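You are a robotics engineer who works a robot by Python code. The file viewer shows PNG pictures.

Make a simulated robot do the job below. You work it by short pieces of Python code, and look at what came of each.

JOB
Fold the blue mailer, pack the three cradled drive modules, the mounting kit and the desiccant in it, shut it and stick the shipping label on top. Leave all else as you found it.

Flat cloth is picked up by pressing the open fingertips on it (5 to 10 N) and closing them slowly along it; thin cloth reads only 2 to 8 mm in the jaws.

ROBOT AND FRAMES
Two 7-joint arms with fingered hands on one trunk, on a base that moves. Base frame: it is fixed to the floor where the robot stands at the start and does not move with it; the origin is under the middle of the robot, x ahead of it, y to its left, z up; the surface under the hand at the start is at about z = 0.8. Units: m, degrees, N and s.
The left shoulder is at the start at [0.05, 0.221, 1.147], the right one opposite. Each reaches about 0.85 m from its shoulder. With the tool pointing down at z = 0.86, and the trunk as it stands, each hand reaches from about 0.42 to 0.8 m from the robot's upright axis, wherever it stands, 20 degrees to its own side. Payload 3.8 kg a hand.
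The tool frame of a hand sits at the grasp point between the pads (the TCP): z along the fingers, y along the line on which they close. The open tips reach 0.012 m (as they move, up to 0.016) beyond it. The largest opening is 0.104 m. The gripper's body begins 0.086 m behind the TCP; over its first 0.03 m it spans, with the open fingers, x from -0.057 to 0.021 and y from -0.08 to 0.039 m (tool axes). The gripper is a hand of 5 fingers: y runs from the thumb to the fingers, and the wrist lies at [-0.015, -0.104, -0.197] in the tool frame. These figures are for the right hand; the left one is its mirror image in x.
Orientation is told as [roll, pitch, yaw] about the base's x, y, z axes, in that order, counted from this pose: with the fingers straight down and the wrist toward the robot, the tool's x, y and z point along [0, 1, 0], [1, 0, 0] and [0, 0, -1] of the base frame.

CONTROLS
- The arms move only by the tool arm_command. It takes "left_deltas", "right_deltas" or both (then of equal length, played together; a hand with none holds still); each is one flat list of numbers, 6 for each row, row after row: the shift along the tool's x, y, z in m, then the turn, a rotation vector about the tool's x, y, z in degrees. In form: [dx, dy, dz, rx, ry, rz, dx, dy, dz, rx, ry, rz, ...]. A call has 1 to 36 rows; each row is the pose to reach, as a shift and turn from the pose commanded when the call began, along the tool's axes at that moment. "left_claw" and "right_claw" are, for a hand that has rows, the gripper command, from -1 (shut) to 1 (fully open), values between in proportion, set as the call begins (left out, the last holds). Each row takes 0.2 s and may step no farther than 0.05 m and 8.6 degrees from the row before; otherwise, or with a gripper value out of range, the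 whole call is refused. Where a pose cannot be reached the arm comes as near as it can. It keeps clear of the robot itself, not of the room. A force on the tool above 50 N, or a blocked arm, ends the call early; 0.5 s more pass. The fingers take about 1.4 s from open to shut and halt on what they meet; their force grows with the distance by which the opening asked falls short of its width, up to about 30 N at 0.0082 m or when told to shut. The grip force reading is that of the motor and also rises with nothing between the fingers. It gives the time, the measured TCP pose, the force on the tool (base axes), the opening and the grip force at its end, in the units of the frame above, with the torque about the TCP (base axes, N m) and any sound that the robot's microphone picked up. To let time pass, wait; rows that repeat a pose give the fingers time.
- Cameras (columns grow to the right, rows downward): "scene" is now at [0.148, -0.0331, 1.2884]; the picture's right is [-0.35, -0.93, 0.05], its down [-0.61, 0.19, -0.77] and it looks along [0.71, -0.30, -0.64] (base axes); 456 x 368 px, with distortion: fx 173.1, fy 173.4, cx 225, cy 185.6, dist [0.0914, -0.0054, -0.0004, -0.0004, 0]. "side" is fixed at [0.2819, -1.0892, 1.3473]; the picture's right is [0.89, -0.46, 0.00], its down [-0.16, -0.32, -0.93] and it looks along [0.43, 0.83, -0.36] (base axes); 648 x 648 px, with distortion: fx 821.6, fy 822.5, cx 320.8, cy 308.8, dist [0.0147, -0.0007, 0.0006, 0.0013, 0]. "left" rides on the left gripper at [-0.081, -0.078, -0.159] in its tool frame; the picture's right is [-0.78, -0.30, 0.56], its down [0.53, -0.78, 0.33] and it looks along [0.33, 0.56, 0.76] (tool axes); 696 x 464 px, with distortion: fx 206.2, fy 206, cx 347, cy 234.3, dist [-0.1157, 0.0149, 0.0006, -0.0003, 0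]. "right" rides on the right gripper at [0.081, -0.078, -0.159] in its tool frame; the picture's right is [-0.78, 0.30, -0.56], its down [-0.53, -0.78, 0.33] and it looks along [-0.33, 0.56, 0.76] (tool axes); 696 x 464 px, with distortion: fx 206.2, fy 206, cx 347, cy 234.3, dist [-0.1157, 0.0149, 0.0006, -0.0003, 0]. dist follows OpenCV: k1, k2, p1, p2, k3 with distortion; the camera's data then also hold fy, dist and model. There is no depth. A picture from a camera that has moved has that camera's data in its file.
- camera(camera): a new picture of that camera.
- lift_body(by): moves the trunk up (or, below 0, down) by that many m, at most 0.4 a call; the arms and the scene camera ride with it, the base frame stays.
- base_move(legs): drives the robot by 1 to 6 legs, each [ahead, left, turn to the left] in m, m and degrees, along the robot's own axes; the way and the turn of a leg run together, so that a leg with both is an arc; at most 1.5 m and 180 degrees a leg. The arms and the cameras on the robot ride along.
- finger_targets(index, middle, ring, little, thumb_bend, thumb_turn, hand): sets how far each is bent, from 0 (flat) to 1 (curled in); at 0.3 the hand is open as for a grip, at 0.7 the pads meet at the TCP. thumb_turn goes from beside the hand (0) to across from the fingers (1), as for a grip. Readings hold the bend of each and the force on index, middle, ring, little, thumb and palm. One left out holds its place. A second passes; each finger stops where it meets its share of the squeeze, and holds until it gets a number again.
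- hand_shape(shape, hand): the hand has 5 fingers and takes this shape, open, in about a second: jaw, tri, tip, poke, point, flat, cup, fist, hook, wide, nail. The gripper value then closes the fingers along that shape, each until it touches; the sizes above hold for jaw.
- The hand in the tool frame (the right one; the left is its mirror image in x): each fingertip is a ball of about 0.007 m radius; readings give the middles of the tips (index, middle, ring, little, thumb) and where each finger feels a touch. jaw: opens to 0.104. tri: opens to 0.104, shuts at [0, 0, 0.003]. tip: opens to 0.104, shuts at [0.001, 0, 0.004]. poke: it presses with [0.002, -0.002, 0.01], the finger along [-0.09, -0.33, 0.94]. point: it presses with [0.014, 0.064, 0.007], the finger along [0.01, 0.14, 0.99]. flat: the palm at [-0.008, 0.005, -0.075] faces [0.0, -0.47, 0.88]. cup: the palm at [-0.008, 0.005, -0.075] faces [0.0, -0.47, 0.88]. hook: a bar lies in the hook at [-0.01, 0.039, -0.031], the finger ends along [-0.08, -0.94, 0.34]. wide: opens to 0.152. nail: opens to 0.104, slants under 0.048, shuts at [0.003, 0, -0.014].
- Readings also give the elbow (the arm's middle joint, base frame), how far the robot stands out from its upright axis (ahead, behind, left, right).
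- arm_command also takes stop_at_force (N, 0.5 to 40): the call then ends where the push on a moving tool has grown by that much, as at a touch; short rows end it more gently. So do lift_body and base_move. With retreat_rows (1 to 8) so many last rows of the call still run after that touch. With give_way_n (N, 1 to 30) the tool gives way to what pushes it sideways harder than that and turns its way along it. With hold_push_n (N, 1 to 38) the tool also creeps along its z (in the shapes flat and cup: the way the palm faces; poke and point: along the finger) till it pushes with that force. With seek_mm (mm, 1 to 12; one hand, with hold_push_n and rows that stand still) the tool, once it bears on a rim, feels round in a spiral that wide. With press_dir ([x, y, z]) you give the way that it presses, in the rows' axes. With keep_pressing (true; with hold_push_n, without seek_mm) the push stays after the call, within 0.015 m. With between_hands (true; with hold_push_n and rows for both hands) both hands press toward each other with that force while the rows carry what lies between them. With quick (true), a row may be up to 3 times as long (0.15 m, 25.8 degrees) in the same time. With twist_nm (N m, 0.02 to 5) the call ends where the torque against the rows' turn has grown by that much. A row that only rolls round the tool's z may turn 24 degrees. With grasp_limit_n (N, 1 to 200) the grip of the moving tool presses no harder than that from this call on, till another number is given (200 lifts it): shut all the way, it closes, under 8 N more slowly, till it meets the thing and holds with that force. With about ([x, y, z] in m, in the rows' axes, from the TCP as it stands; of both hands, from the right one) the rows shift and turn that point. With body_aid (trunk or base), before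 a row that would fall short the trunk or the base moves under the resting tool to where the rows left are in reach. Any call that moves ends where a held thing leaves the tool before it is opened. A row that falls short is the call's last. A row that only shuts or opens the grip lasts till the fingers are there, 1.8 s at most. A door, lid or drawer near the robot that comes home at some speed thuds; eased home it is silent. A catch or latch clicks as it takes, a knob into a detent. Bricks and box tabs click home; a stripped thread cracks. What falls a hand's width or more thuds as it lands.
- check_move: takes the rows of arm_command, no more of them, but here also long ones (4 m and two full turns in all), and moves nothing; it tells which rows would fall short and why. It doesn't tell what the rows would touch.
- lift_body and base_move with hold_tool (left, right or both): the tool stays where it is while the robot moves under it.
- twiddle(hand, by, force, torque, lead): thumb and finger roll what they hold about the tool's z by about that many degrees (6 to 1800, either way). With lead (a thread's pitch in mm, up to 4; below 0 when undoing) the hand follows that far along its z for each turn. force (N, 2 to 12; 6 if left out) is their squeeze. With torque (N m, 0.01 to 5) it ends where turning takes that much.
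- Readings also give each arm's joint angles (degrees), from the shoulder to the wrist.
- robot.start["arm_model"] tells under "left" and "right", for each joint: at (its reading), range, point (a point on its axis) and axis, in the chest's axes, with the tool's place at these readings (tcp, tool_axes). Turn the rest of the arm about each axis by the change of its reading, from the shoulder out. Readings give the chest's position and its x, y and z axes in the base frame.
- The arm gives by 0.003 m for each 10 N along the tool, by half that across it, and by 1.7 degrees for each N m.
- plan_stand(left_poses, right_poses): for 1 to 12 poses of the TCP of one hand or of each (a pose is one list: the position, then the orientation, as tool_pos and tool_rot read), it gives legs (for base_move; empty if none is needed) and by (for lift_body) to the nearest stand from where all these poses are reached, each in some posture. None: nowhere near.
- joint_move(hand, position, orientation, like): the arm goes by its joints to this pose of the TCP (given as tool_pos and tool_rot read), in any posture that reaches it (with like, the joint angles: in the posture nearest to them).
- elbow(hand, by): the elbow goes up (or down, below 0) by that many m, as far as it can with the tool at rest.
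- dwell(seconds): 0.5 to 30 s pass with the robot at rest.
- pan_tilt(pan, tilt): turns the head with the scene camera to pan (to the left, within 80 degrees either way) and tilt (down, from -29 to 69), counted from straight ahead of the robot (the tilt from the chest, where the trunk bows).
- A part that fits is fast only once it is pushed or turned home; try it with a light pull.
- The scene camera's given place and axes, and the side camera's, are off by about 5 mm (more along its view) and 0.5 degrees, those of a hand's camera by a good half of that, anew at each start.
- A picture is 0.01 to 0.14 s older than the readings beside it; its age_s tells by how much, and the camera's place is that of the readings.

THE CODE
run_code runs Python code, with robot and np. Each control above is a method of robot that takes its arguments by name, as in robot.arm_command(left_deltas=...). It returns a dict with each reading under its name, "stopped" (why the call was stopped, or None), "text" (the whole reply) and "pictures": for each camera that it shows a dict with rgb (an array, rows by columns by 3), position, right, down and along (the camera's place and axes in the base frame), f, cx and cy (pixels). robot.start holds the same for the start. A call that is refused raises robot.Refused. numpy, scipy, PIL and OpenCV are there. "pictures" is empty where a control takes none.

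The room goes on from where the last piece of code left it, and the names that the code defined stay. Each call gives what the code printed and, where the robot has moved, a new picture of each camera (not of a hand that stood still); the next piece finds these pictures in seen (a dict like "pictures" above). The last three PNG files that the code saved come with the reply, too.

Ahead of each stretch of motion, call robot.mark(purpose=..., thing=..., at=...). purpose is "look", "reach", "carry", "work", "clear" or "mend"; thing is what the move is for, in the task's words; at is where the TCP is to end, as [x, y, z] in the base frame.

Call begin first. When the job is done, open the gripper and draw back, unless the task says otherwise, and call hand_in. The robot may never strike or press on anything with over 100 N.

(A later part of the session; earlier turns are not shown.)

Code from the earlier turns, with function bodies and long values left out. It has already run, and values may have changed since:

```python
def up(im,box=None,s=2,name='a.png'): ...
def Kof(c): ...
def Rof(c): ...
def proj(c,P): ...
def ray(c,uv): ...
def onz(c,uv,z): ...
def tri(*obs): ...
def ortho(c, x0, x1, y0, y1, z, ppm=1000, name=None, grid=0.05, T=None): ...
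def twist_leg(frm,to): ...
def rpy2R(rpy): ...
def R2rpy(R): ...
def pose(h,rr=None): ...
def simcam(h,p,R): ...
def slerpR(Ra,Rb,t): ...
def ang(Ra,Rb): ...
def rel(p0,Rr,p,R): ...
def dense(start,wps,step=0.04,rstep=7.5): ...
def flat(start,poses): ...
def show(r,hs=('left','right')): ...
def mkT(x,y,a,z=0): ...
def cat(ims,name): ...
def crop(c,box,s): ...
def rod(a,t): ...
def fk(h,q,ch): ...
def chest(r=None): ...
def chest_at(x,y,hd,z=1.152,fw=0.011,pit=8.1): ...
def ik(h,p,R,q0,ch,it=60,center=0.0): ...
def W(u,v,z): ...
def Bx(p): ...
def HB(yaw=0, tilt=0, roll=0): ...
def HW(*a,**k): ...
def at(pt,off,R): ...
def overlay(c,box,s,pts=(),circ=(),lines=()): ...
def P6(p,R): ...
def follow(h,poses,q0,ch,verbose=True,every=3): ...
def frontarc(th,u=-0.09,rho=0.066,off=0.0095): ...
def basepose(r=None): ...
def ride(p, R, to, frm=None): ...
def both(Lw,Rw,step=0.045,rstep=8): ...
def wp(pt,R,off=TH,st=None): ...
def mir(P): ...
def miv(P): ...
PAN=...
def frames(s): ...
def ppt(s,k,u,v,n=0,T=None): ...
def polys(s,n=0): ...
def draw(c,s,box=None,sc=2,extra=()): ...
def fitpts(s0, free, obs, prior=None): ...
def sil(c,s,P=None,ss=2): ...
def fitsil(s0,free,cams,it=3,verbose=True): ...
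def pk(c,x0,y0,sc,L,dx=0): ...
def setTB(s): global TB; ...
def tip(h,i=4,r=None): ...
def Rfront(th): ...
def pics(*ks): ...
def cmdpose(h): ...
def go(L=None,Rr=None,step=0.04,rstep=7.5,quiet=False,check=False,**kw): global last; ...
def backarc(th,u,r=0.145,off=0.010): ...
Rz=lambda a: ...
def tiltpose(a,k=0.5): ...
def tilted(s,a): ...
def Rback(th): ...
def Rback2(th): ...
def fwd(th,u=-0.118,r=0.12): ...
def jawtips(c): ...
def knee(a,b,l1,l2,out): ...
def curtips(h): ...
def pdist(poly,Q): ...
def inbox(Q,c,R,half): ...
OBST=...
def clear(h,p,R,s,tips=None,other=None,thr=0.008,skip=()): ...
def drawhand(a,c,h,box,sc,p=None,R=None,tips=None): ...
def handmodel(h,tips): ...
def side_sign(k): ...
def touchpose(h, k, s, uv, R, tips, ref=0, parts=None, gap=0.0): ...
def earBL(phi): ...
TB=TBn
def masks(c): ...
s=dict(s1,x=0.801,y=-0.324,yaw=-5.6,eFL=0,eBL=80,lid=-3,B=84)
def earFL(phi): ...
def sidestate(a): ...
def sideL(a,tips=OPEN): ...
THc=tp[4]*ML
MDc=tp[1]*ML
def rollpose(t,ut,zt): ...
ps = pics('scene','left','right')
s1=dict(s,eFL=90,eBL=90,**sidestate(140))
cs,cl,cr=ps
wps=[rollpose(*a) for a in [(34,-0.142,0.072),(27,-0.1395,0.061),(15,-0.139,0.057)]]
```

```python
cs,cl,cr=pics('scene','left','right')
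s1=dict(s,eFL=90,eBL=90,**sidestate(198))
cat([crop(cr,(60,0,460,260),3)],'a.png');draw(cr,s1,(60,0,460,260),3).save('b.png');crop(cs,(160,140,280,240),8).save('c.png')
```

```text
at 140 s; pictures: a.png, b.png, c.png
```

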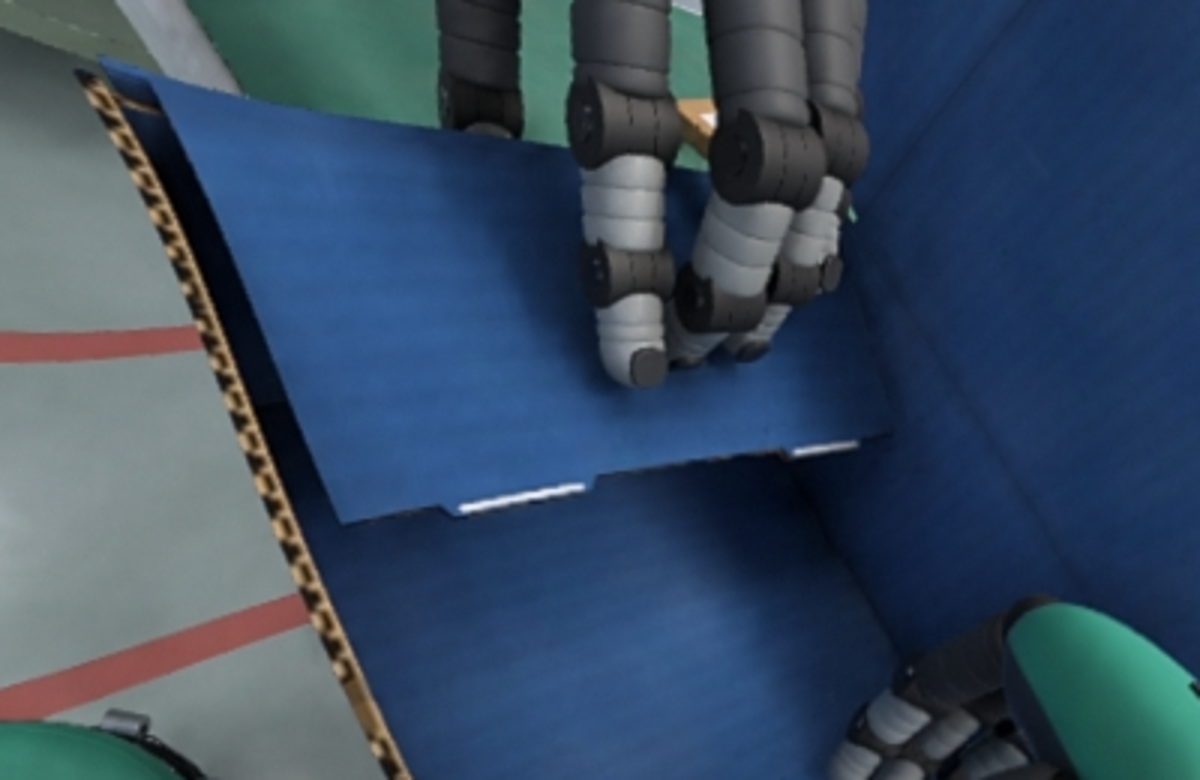

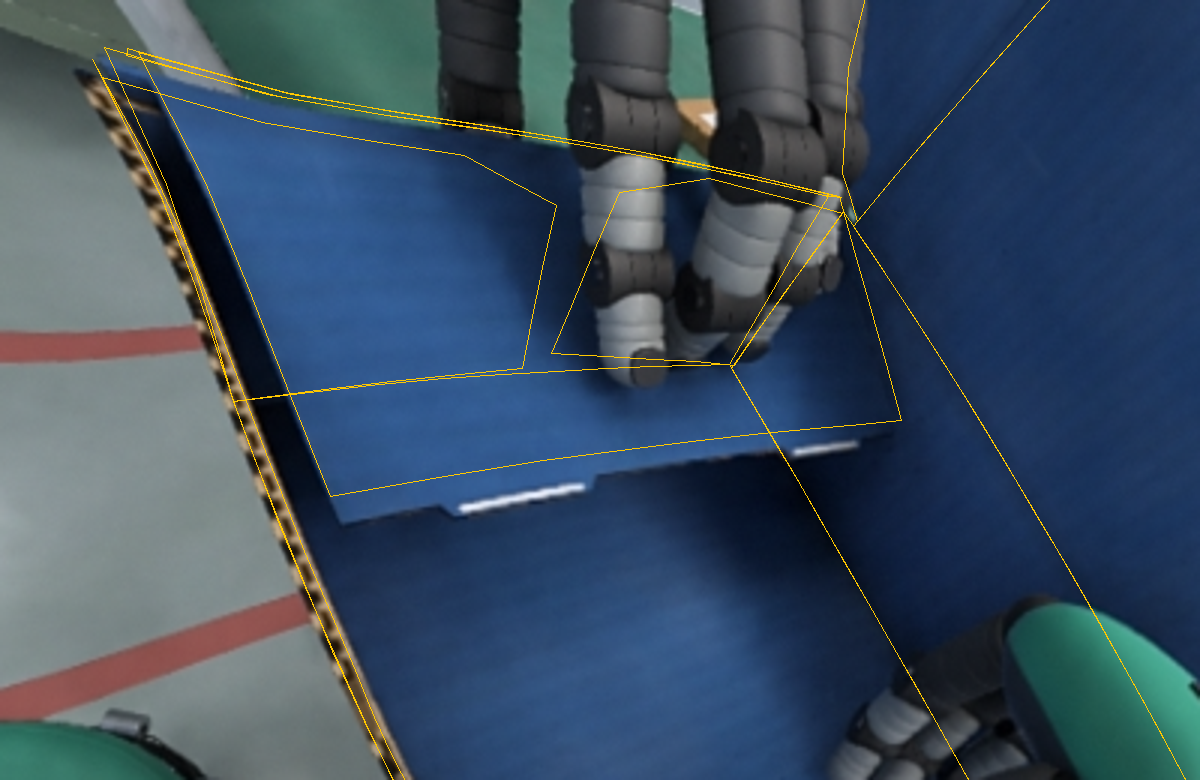

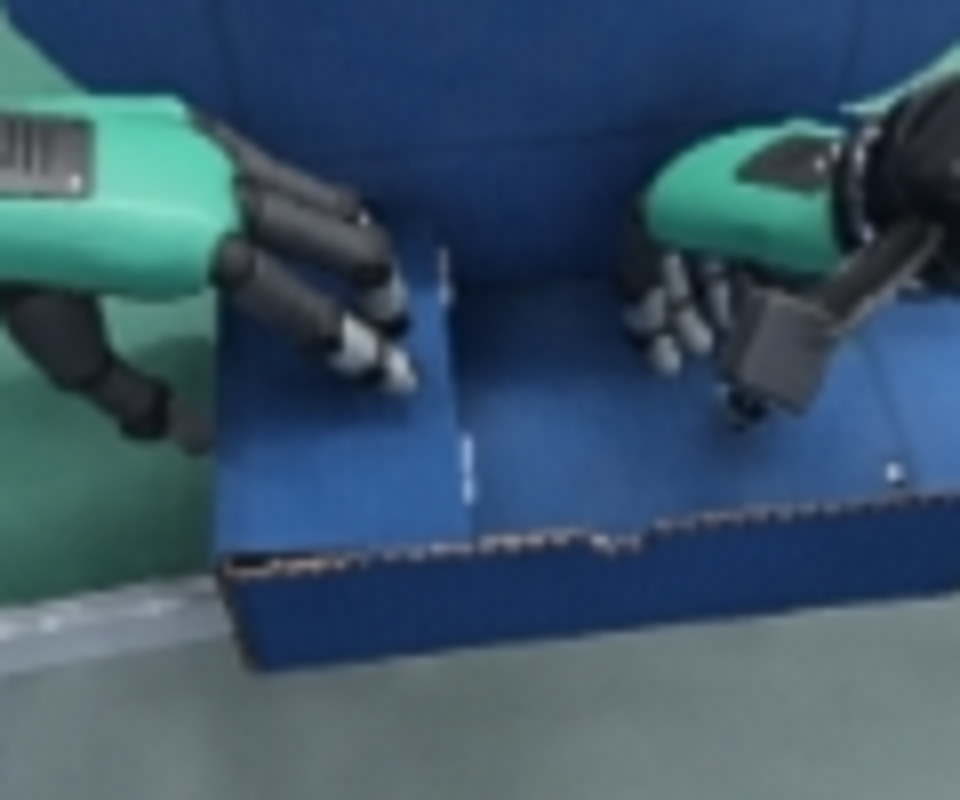

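```python
wps=[rollpose(*a) for a in [(3,-0.139,0.054),(-10,-0.139,0.052)]]
for p,R in wps: print(np.round(Bx(p+R@MDc),3),np.round(Bx(p+R@THc),3),clear('left',p,R,s1,skip=('iL','pL','sL')))
robot.mark(purpose='work',thing='blue mailer: left inner panel',at=[float(x) for x in wps[-1][0]])
r=go(L=wps,step=0.01,rstep=4)
print(np.round(Bx(tip('left',1)),3),np.round(Bx(tip('left',4)),3))
cr,=pics('right');crop(cr,(60,0,460,260),3).save('a.png')
```

```text
[-0.07   0.003  0.056] [-0.139 -0.016  0.054] [('eFL', 'thumb', 4)]
[-0.072  0.002  0.038] [-0.139 -0.016  0.052] [('eFL', 'thumb', 4)]
t 142.0 stopped: None  []
  left [0.6796, -0.3227, 0.8518] [-0.2, 10.3, -3.2] F [1.2, -1.1, 2.3] open 0.0602 ff [0.1, 2.2, 0.0, 0.1, 0.0, 0.0] q [-49.5, 146.3, 37.0, 111.2, -51.0, 28.2, 141.0]
[-0.072  0.003  0.04 ] [-0.138 -0.015  0.052]
at 142 s; pictures: scene, left, side, a.png
```

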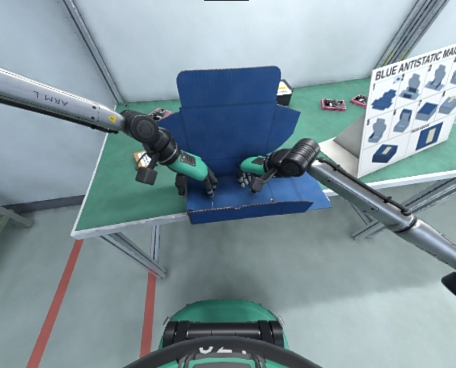

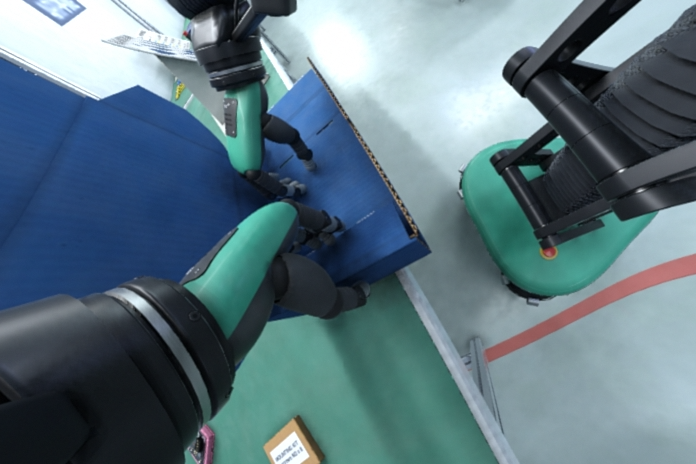

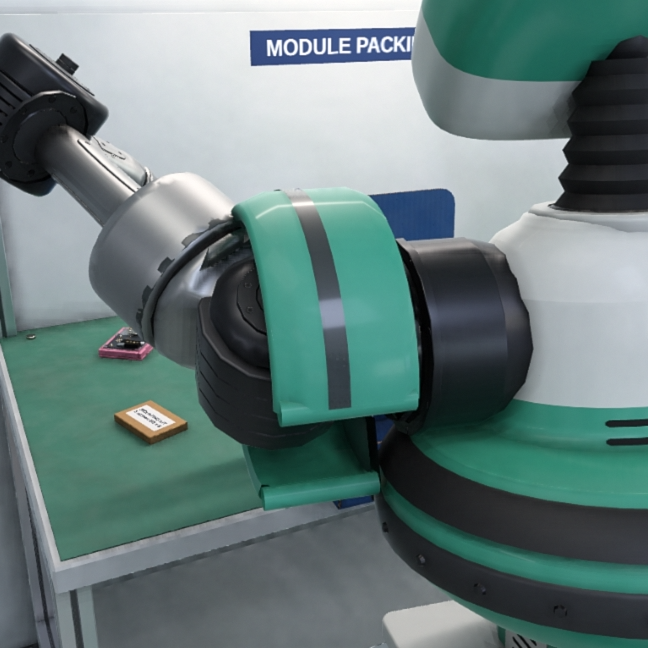

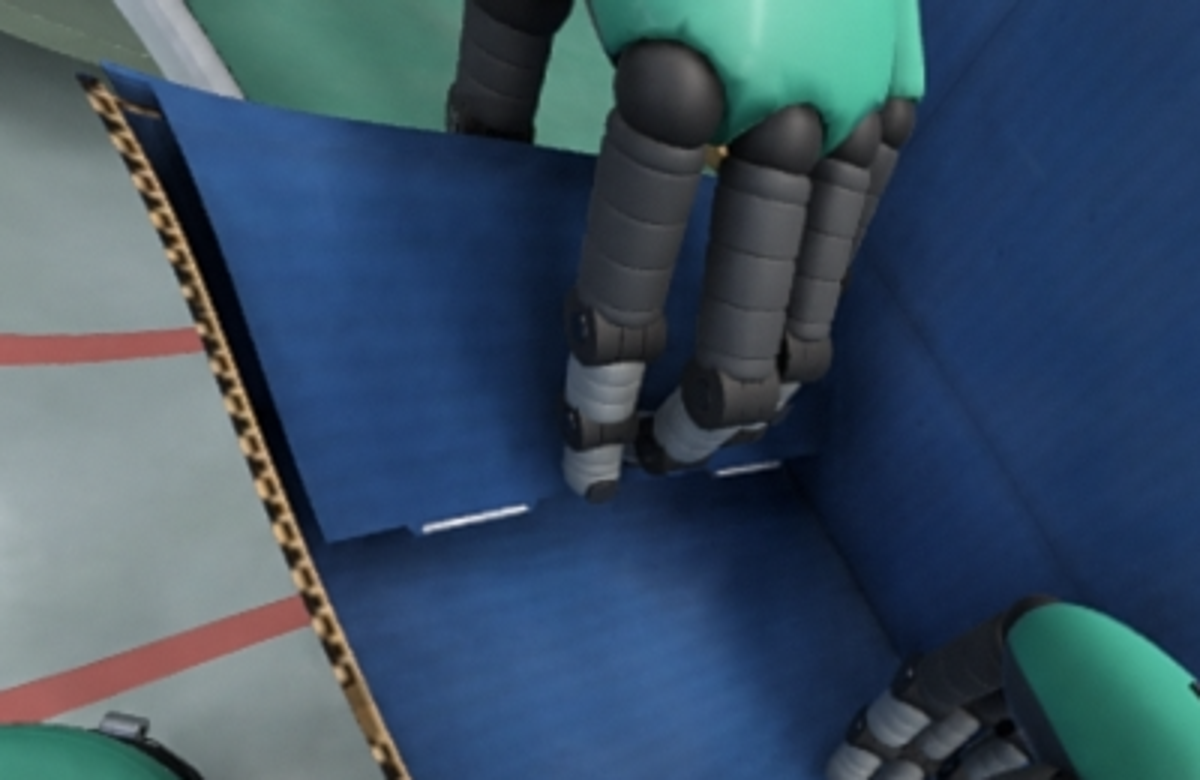

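```python
robot.mark(purpose='work',thing='blue mailer: left inner panel tabs',at=[float(x) for x in pose('left')[0]])
last=robot.finger_targets(index=0.8,middle=0.8,ring=0.8,little=0.8,hand='left')
print(last['text'])
print([np.round(Bx(tip('left',i)),3) for i in range(5)])
cr,=pics('right');crop(cr,(60,0,460,260),3).save('a.png')
```

```text
clock: 143.3
left_tool_pos: [0.6826, -0.3234, 0.8514]
left_tool_rot: [-0.1, 10.1, -3.7]
left_contact_force: [7.2, 0.3, -0.3]
left_mean force: [3.11, -0.28, 0.97]
left_ft_torque: [0.02, -0.05, -0.13]
left_opening: 0.0179
left_grip_force: 6.4
left_shape: fingers
left_bend: [0.65, 0.53, 0.71, 0.72, 0.6, 0.99]
left_finger forces: [4.2, 0.1, 4.7, 0.8, 2.8, 0.0]
left_fingertips: [[-0.0068, 0.0118, 0.0053], [0.0112, 0.0306, 0.0031], [0.027, 0.0093, -0.0058], [0.0388, 0.0027, -0.014], [-0.0033, -0.0216, 0.0026]]
left_touch: [[-0.0072, 0.0068, 0.0078], -, [0.0301, 0.0046, 0.0004], [0.0395, -0.0013, -0.0113], [-0.004, -0.0156, 0.002]]
left_joint angles: [-49.6, 146.4, 37.0, 111.2, -50.9, 27.9, 140.8]
left_elbow: [0.3748, -0.4132, 1.2614]
right_tool_pos: [0.8535, -0.3124, 0.8142]
right_tool_rot: [0.1, -0.2, 117.3]
right_contact_force: [-2.7, -0.6, 15.2]
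right_mean force: [-0.49, -0.05, 15.1]
right_still pressing with: 15
right_ft_torque: [-0.18, 0.07, 0.0]
right_opening: 0.0218
right_grip_force: 0.1
right_shape: jaw
right_bend: [0.62, 0.62, 0.62, 0.62, 0.62, 1.0]
right_finger forces: [4.6, 0.1, 0.0, 0.1, 10.0, 0.1]
right_fingertips: [[0.0063, 0.0179, 0.0044], [-0.0113, 0.0173, 0.0038], [-0.0276, 0.0181, 0.0001], [-0.0423, 0.0204, -0.0121], [0.0002, -0.0181, 0.0029]]
right_touch: [[0.01, 0.0194, 0.0115], -, -, -, [0.0037, -0.021, 0.0123]]
right_joint angles: [40.1, 40.8, -46.8, 113.7, 43.9, -66.4, 12.8]
right_elbow: [1.1038, -0.6619, 0.9576]
trunk travel left (down, up): [-0.223, 0.233]
robot x, y, heading: [0.6726, -0.7657, 77.4]
stands out: [0.546, 0.375, 0.444, 0.473]
chest position: [0.6779, -0.7542, 1.1521]
chest axes: [[0.2153, 0.9664, -0.1405], [-0.976, 0.2176, 0.0006], [0.0312, 0.137, 0.9901]]
head pan, tilt: [0.0, 44.9]
[array([-0.106, -0.017,  0.044]), array([-0.087,  0.002,  0.043]), array([-0.107,  0.017,  0.055]), array([-0.113,  0.029,  0.065]), array([-0.138, -0.014,  0.053])]
at 143 s; pictures: scene, left, side, a.png
```

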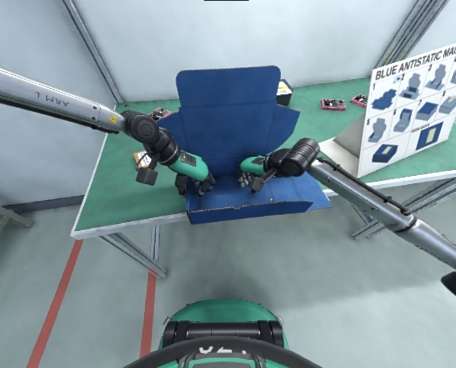

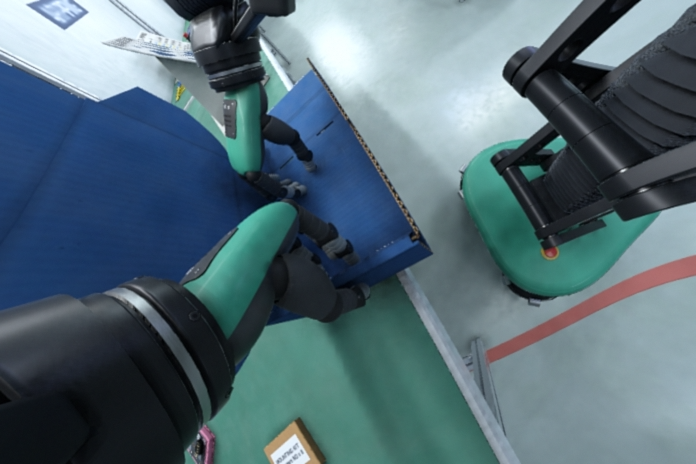

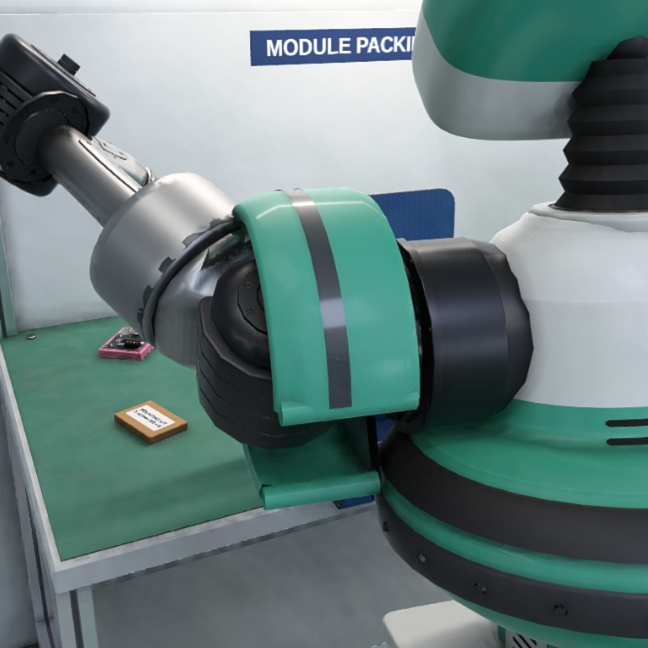

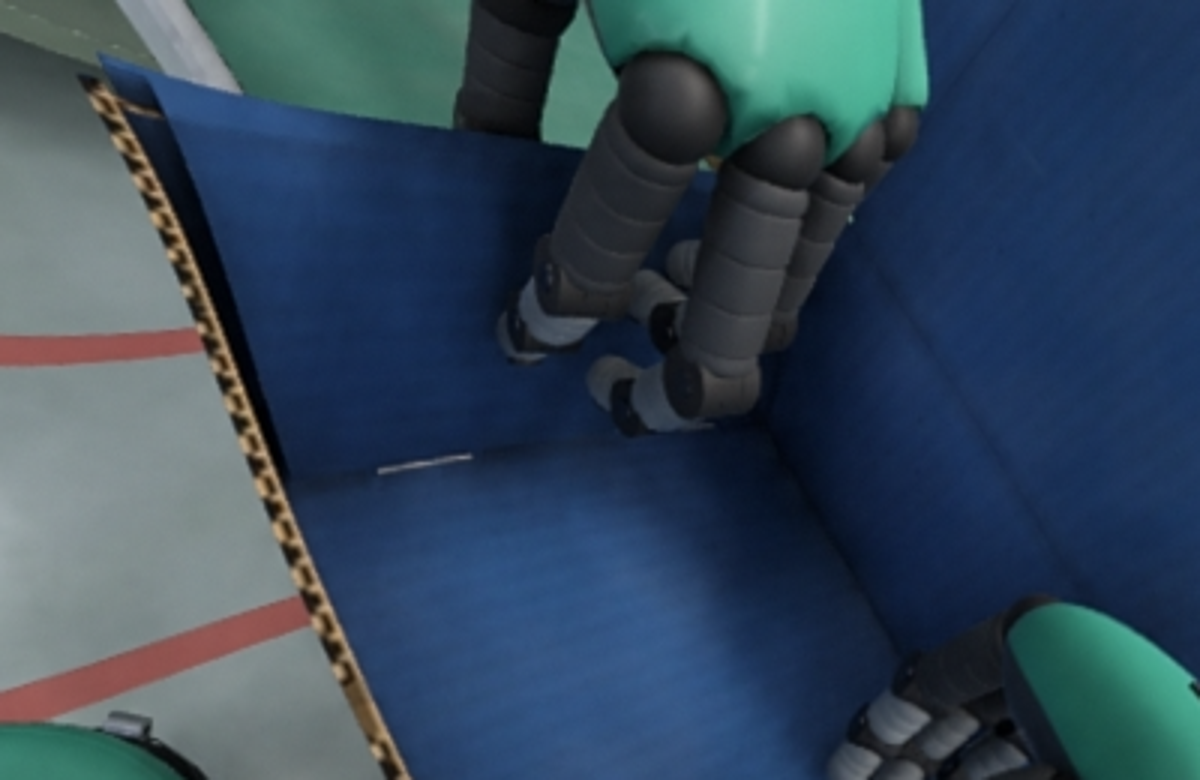

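```python
r=robot.camera(camera='right');cr=r['pictures']['right'];print(r['text'][:1500])
for px in [(288,482),(378,472),(472,458),(765,428)]:
    print(np.round(Bx(onz(cr,(px[0]/3+60-0.33,px[1]/3-0.33),0.804)),4))
crop(cr,(60,0,460,260),3).save('a.png')
```

```text
taken
[-0.0987 -0.0802  0.004 ]
[-0.0969 -0.0585  0.004 ]
[-0.0966 -0.0326  0.004 ]
[-0.0944  0.0801  0.004 ]
at 143 s; pictures: a.png
```

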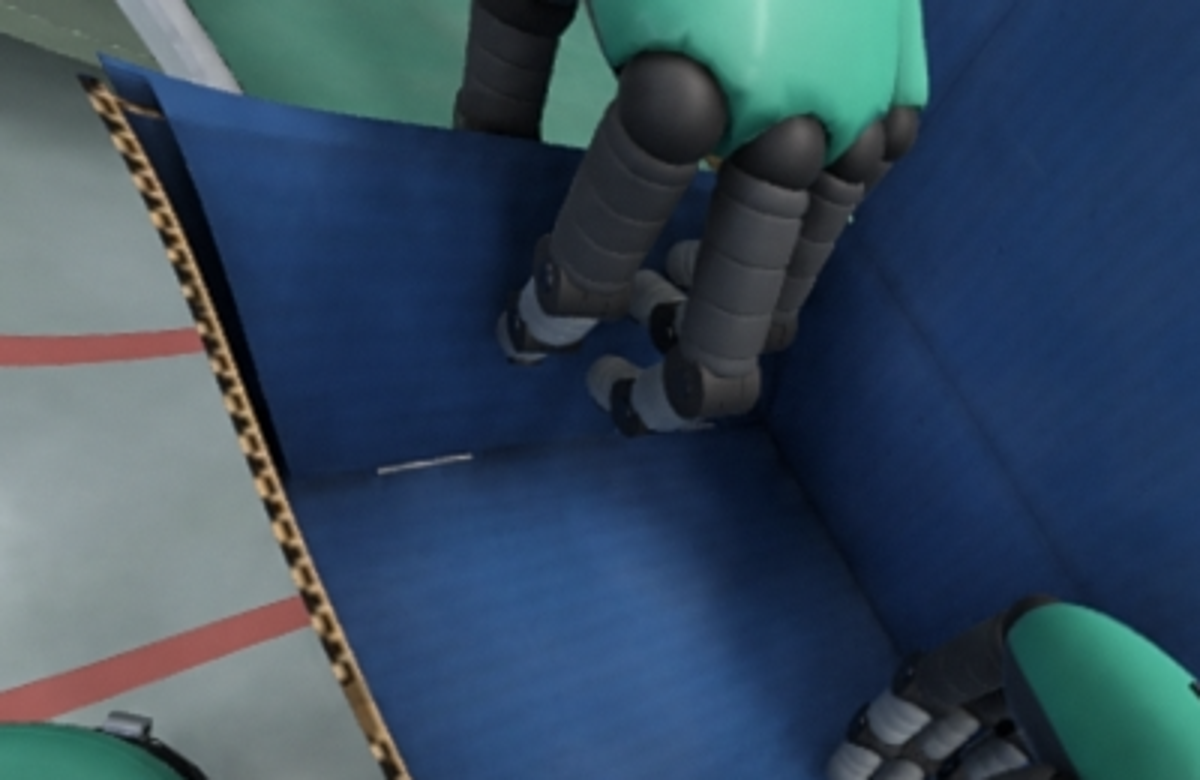

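```python
s1=dict(s,eFL=90,eBL=90,sL=90,pL=100,iL=62)
print(np.round(Bx(pose('left')[0]),4))
for u,z,t,c in [(-0.113,0.045,-10,-0.2),(-0.108,0.028,-8,-0.2),(-0.123,0.028,-8,-0.75)]:
    R=HW(-89,t);p=W(u,-0.008,z);T=jawtips(c)
    print(u,z,clear('left',p,R,s1,T,thr=0.012),[np.round(Bx(p+R@(T[i]*[-1,1,1])),3).tolist() for i in (0,1,4)])
print(TB)
```

```text
[-0.1165 -0.0101  0.0514]
-0.113 0.045 [('eFL', 'thumb', 7), ('sL', 'thumb', 5), ('pL', 'thumb', 9), ('iL', 'middle', 9)] [[-0.087, -0.014, 0.037], [-0.087, 0.003, 0.036], [-0.141, -0.008, 0.047]]
-0.108 0.028 [('base', 'middle', 10), ('eFL', 'thumb', 2), ('eBL', 'thumb', 9), ('sL', 'thumb', 0), ('pL', 'thumbB', 4), ('iL', 'middle', 9)] [[-0.081, -0.014, 0.021], [-0.081, 0.003, 0.02], [-0.136, -0.008, 0.029]]
-0.123 0.028 [('eFL', 'thumb', 3), ('eBL', 'middle', 6), ('sL', 'thumb', 1), ('pL', 'thumbB', 10), ('iL', 'middle', -8)] [[-0.11, -0.014, 0.022], [-0.11, 0.003, 0.022], [-0.138, -0.008, 0.027]]
[[ 0.9954  0.0958  0.      0.7995]
 [-0.0958  0.9954 -0.     -0.3245]
 [-0.      0.      1.      0.8   ]
 [ 0.      0.      0.      1.    ]]
at 143 s; pictures: none, as the robot has not moved
```

```python
R=HW(-89,-8)
robot.mark(purpose='work',thing='blue mailer: left inner panel tabs',at=[float(x) for x in W(-0.122,-0.008,0.028)])
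r=go(L=[(W(-0.111,-0.008,0.048),R),(W(-0.110,-0.008,0.028),R)],step=0.011,left_claw=-0.25,grasp_limit_n=200)
r=go(L=[(W(-0.122,-0.008,0.028),R,0.0045),(W(-0.122,-0.008,0.028),R),(W(-0.122,-0.008,0.028),R)],left_claw=-1)
print(r['text'])
print([np.round(Bx(tip('left',i)),3) for i in range(5)])
cr,=pics('right');crop(cr,(60,0,460,260),3).save('a.png')
```

```text
t 144.4 stopped: None  []
  left [0.6869, -0.3212, 0.8272] [0.1, 8.4, -4.3] F [0.0, -0.7, 1.3] open 0.0438 ff [0.0, 0.1, 0.9, 0.0, 0.2, 0.0] q [-54.2, 146.7, 37.5, 109.3, -50.9, 25.0, 137.8]
t 146.1 stopped: None  []
  left [0.6766, -0.3205, 0.8282] [0.1, 7.8, -4.4] F [-1.8, 0.8, -0.7] open 0.0309 ff [2.6, 1.8, 0.1, 0.0, 6.3, 0.1] q [-54.0, 144.2, 37.0, 110.0, -51.0, 25.3, 135.8]
clock: 146.1
left_tool_pos: [0.6766, -0.3205, 0.8282]
left_tool_rot: [0.1, 7.8, -4.4]
left_contact_force: [-1.8, 0.8, -0.7]
left_mean force: [-0.21, -0.03, 0.59]
left_ft_torque: [0.04, -0.06, -0.02]
left_opening: 0.0309
left_grip_force: 12.9
left_shape: jaw
left_bend: [0.58, 0.57, 0.57, 0.59, 0.61, 1.0]
left_finger forces: [2.6, 1.8, 0.1, 0.0, 6.3, 0.1]
left_fingertips: [[-0.0056, 0.0232, 0.0035], [0.0115, 0.0243, 0.0041], [0.0271, 0.0253, 0.0005], [0.0425, 0.0228, -0.0111], [-0.0005, -0.0161, 0.0019]]
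left_touch: [[-0.0054, 0.0189, 0.0055], [0.0106, 0.0191, 0.006], -, -, [-0.0015, -0.0094, 0.0002]]
left_joint angles: [-54.0, 144.2, 37.0, 110.0, -51.0, 25.3, 135.8]
left_elbow: [0.3671, -0.4086, 1.2402]
right_tool_pos: [0.8541, -0.3106, 0.8141]
right_tool_rot: [0.1, -0.1, 117.3]
right_contact_force: [-1.4, -1.1, 15.7]
right_mean force: [-1.41, -0.03, 14.81]
right_still pressing with: 15
right_ft_torque: [-0.21, 0.02, -0.06]
right_opening: 0.0195
right_grip_force: 0.1
right_shape: jaw
right_bend: [0.62, 0.62, 0.62, 0.62, 0.63, 1.0]
right_finger forces: [3.6, 0.0, 0.1, 0.0, 11.2, 0.0]
right_fingertips: [[0.0061, 0.0173, 0.0044], [-0.0107, 0.0169, 0.0035], [-0.0276, 0.0181, 0.0001], [-0.0423, 0.0204, -0.0121], [0.0011, -0.0181, 0.0029]]
right_touch: [[0.0103, 0.0188, 0.0117], -, -, -, [0.004, -0.0213, 0.0125]]
right_joint angles: [40.2, 40.7, -46.8, 113.5, 43.9, -66.5, 12.9]
right_elbow: [1.098, -0.6607, 0.9581]
left joints allow a turn about the tool's z of: [30.0, -10.0]
trunk travel left (down, up): [-0.223, 0.233]
robot x, y, heading: [0.6725, -0.7658, 77.5]
stands out: [0.546, 0.375, 0.456, 0.472]
chest position: [0.6763, -0.7546, 1.1512]
chest axes: [[0.2151, 0.9665, -0.1401], [-0.9761, 0.2172, -0.0005], [0.03, 0.1368, 0.9901]]
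head pan, tilt: [0.0, 44.9]
[array([-0.1  , -0.013,  0.022]), array([-0.099,  0.004,  0.021]), array([-0.098,  0.02 ,  0.024]), array([-0.099,  0.035,  0.036]), array([-0.139, -0.009,  0.029])]
at 146 s; pictures: scene, left, side, a.png
```

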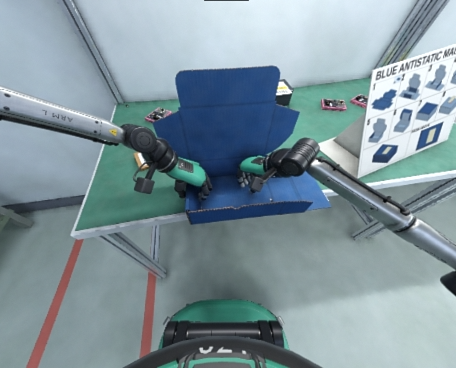

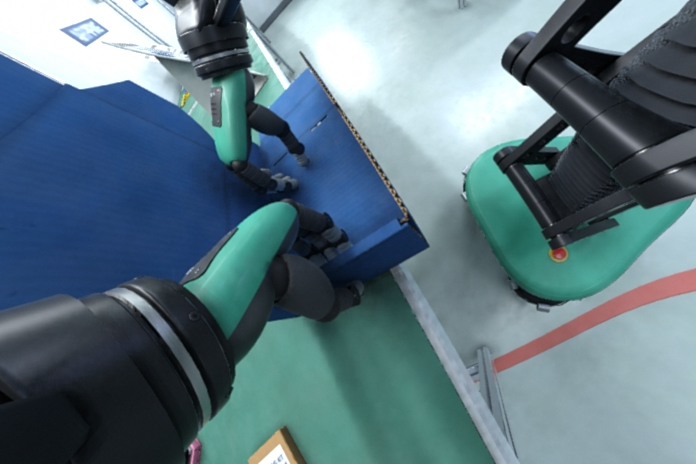

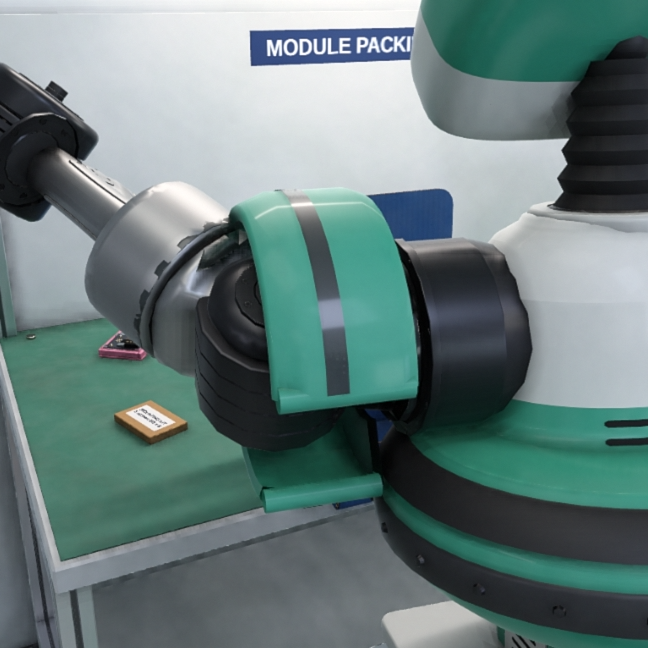

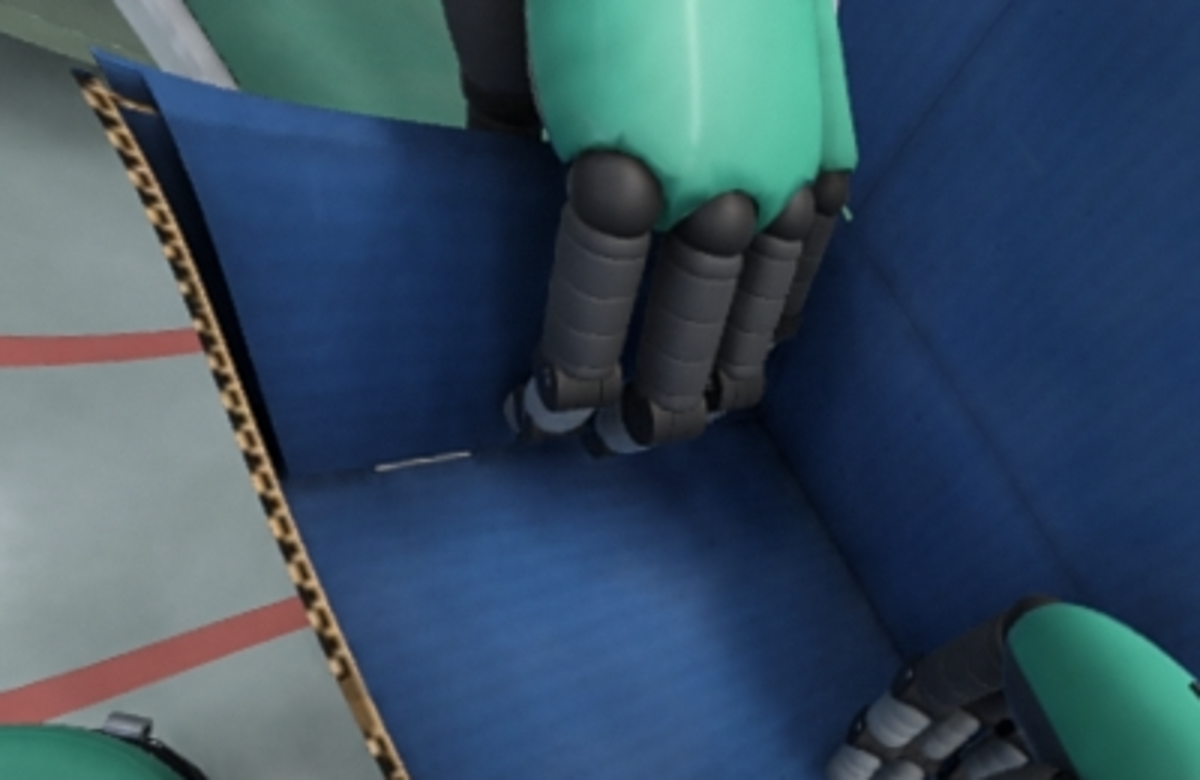

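```python
cs,cl,cr=pics('scene','left','right')
crop(cr,(70,5,190,185),6).save('a.png');crop(cl,(320,180,450,300),7).save('b.png');crop(cs,(175,170,235,230),14).save('c.png')
print(PAN['iL'][3],PAN['pL'][3],PAN['sL'][3],PAN['eFL'][3])
```

```text
[(-0.214, -0.081), (-0.289, -0.078), (-0.289, 0.078), (-0.214, 0.081)] [(-0.206, -0.082), (-0.214, -0.082), (-0.214, 0.082), (-0.206, 0.082)] [(-0.127, -0.084), (-0.206, -0.084), (-0.206, 0.084), (-0.127, 0.084)] [(-0.125, -0.086), (-0.205, -0.086), (-0.205, -0.145), (-0.181, -0.156), (-0.125, -0.16)]
at 146 s; pictures: a.png, b.png, c.png
```

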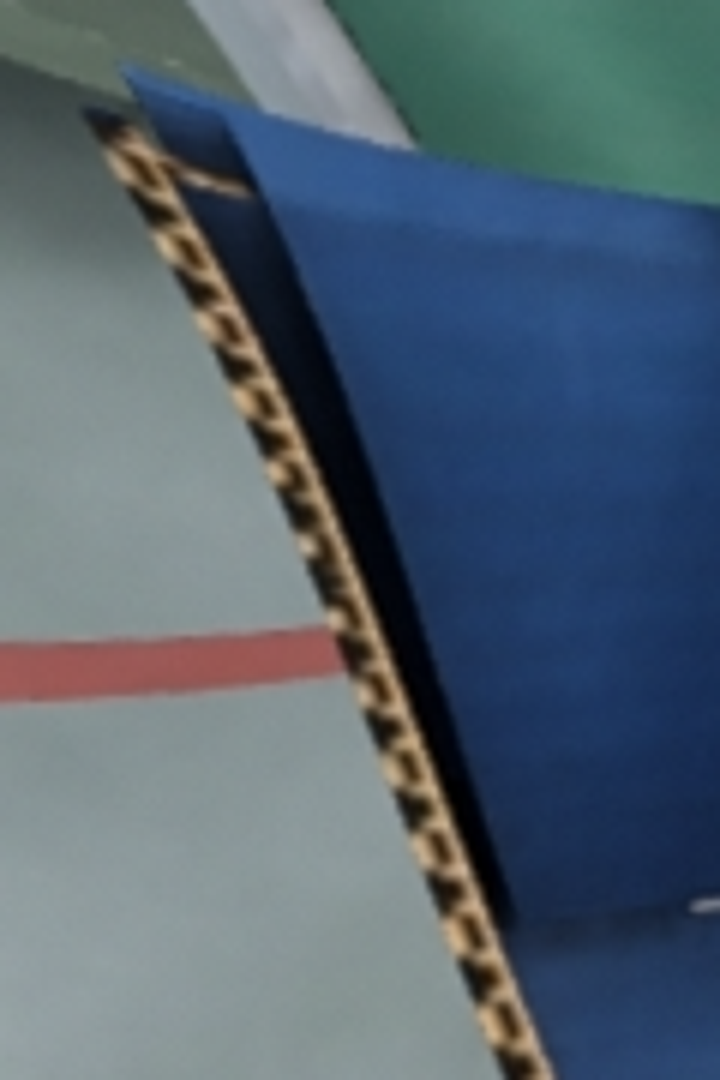

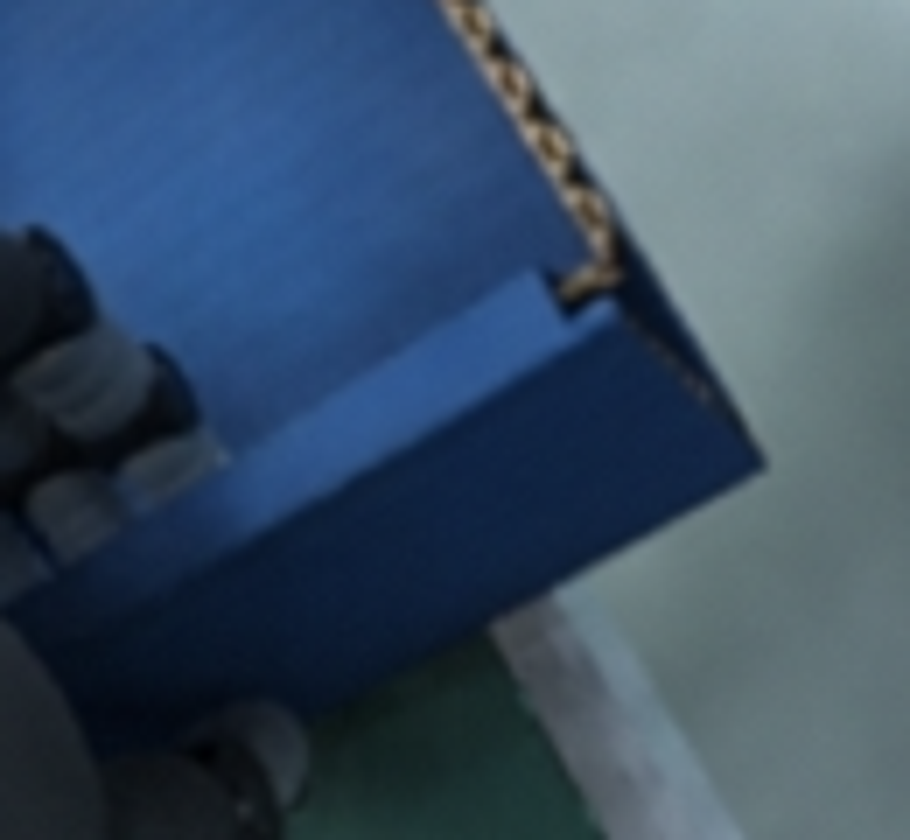

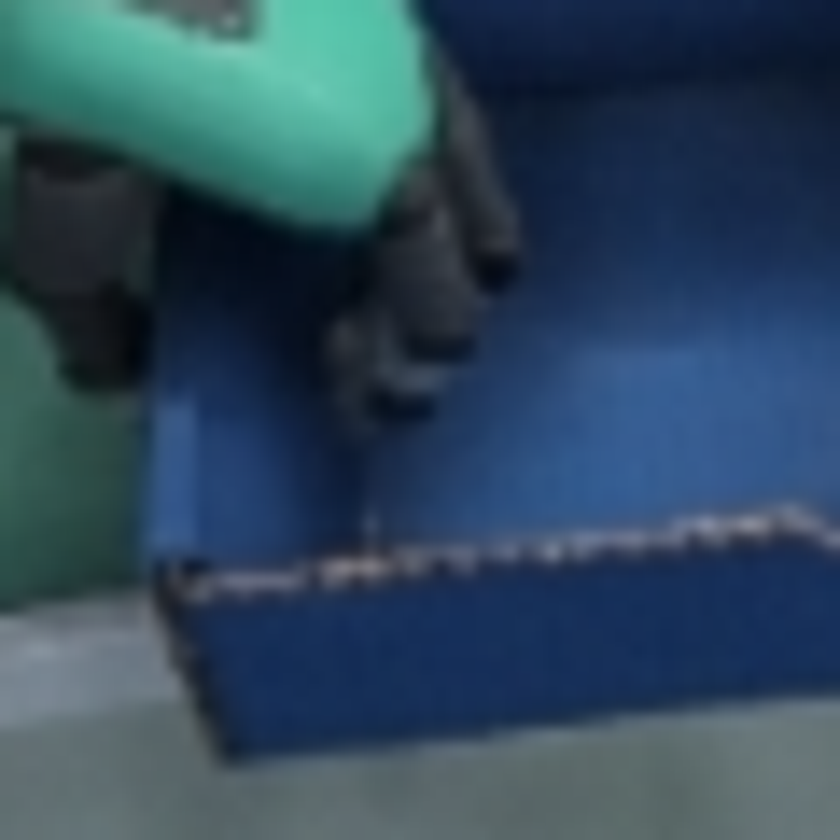

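```python
def px(x,y,box,sc): return ((x)/sc+box[0]-0.5,(y)/sc+box[1]-0.5)
A=(70,5);B=(320,180)
for a,b in [((122,63),(612,300)),((265,200),(537,268)),((80,108),(625,250))]:
    p,e=tri((cr,px(*a,A,6)),(cl,px(*b,B,7)));print(np.round(Bx(p),4),e)
print(np.round(Bx(onz(cr,px(515,925,A,6),0.804)),4), np.round(Bx(onz(cl,px(765,465,B,7),0.801)),4))
last=robot.dwell(seconds=0.5);show(last);print(last['left_grip_force'],last['left_bend'])
```

```text
[-0.1307 -0.0824  0.0806] [array([10.5,  3.1]), array([ 4.3, -2.6])]
[-0.1235 -0.0782  0.0784] [array([8.4, 1.1]), array([ 4.4, -2.5])]
[-0.1267 -0.0857  0.079 ] [array([12.2,  3.5]), array([ 4.7, -2.9])]
[-0.1013 -0.0786  0.004 ] [-0.1302 -0.0788  0.001 ]
t 146.6 stopped: None  []
  left [0.6766, -0.3205, 0.8284] [0.1, 7.5, -4.3] F [-1.6, -0.7, -0.1] open 0.0281 ff [5.1, 3.0, 0.5, 0.0, 11.0, 0.0] q [-54.0, 144.1, 37.1, 110.1, -50.9, 25.4, 135.8]
  right [0.8539, -0.3106, 0.8137] [0.1, -0.1, 117.3] F [-2.6, 0.0, 14.0] open 0.0221 ff [3.1, 0.1, 0.0, 0.1, 10.8, 0.1] q [40.1, 40.7, -46.8, 113.5, 43.9, -66.4, 12.9]
16.5 [0.58, 0.57, 0.58, 0.61, 0.62, 1.0]
at 147 s; pictures: scene, side
```

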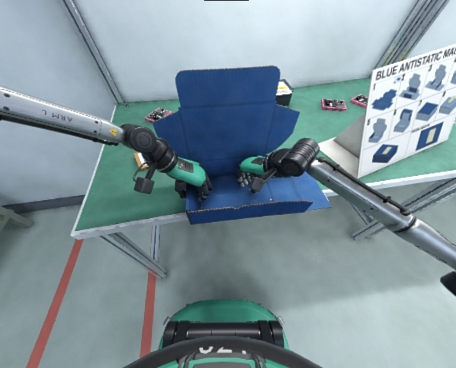

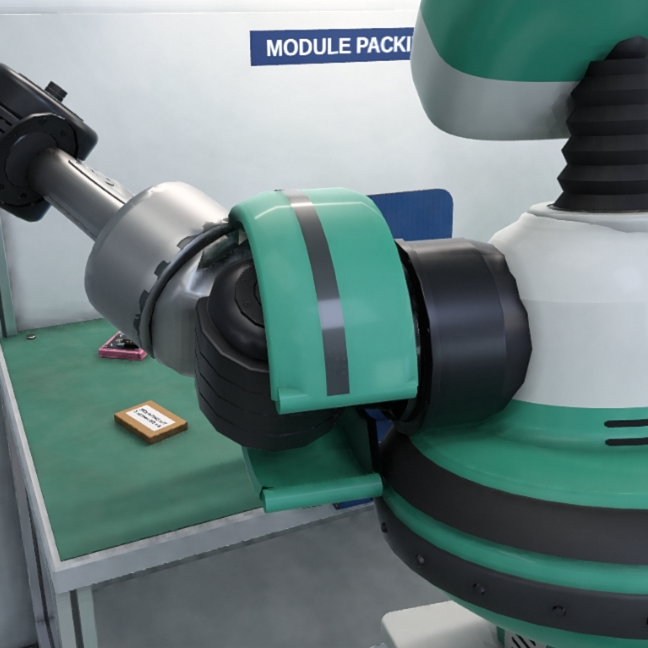

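```python
last=robot.dwell(seconds=1.5);show(last);print(last['left_grip_force'],last['left_bend']);print(last['text'][-400:])
cr,=pics('right');crop(cr,(60,0,460,260),3).save('a.png')
```

```text
t 148.1 stopped: None  []
  left [0.6743, -0.3212, 0.8261] [0.0, 7.8, -4.4] F [-5.2, -0.4, -0.1] open 0.0235 ff [7.6, 4.2, 0.8, 0.0, 19.1, 0.0] q [-54.0, 144.1, 36.9, 110.1, -51.0, 25.4, 135.7]
  right [0.8545, -0.3101, 0.8156] [-0.1, -0.1, 117.2] F [-0.1, 0.8, 14.6] open 0.0226 ff [4.5, 0.0, 0.0, 0.1, 10.2, 0.2] q [40.2, 40.8, -46.8, 113.5, 43.8, -66.4, 12.8]
28.6 [0.62, 0.61, 0.62, 0.62, 0.64, 1.0]

right_joint angles: [40.2, 40.8, -46.8, 113.5, 43.8, -66.4, 12.8]
right_elbow: [1.1037, -0.6596, 0.9574]
trunk travel left (down, up): [-0.223, 0.233]
robot x, y, heading: [0.6725, -0.7657, 77.4]
stands out: [0.547, 0.375, 0.457, 0.472]
chest position: [0.676, -0.7543, 1.1512]
chest axes: [[0.2153, 0.9664, -0.1403], [-0.9761, 0.2173, -0.0009], [0.0296, 0.1371, 0.9901]]
head pan, tilt: [0.0, 44.9]
at 148 s; pictures: scene, left, side, a.png
```

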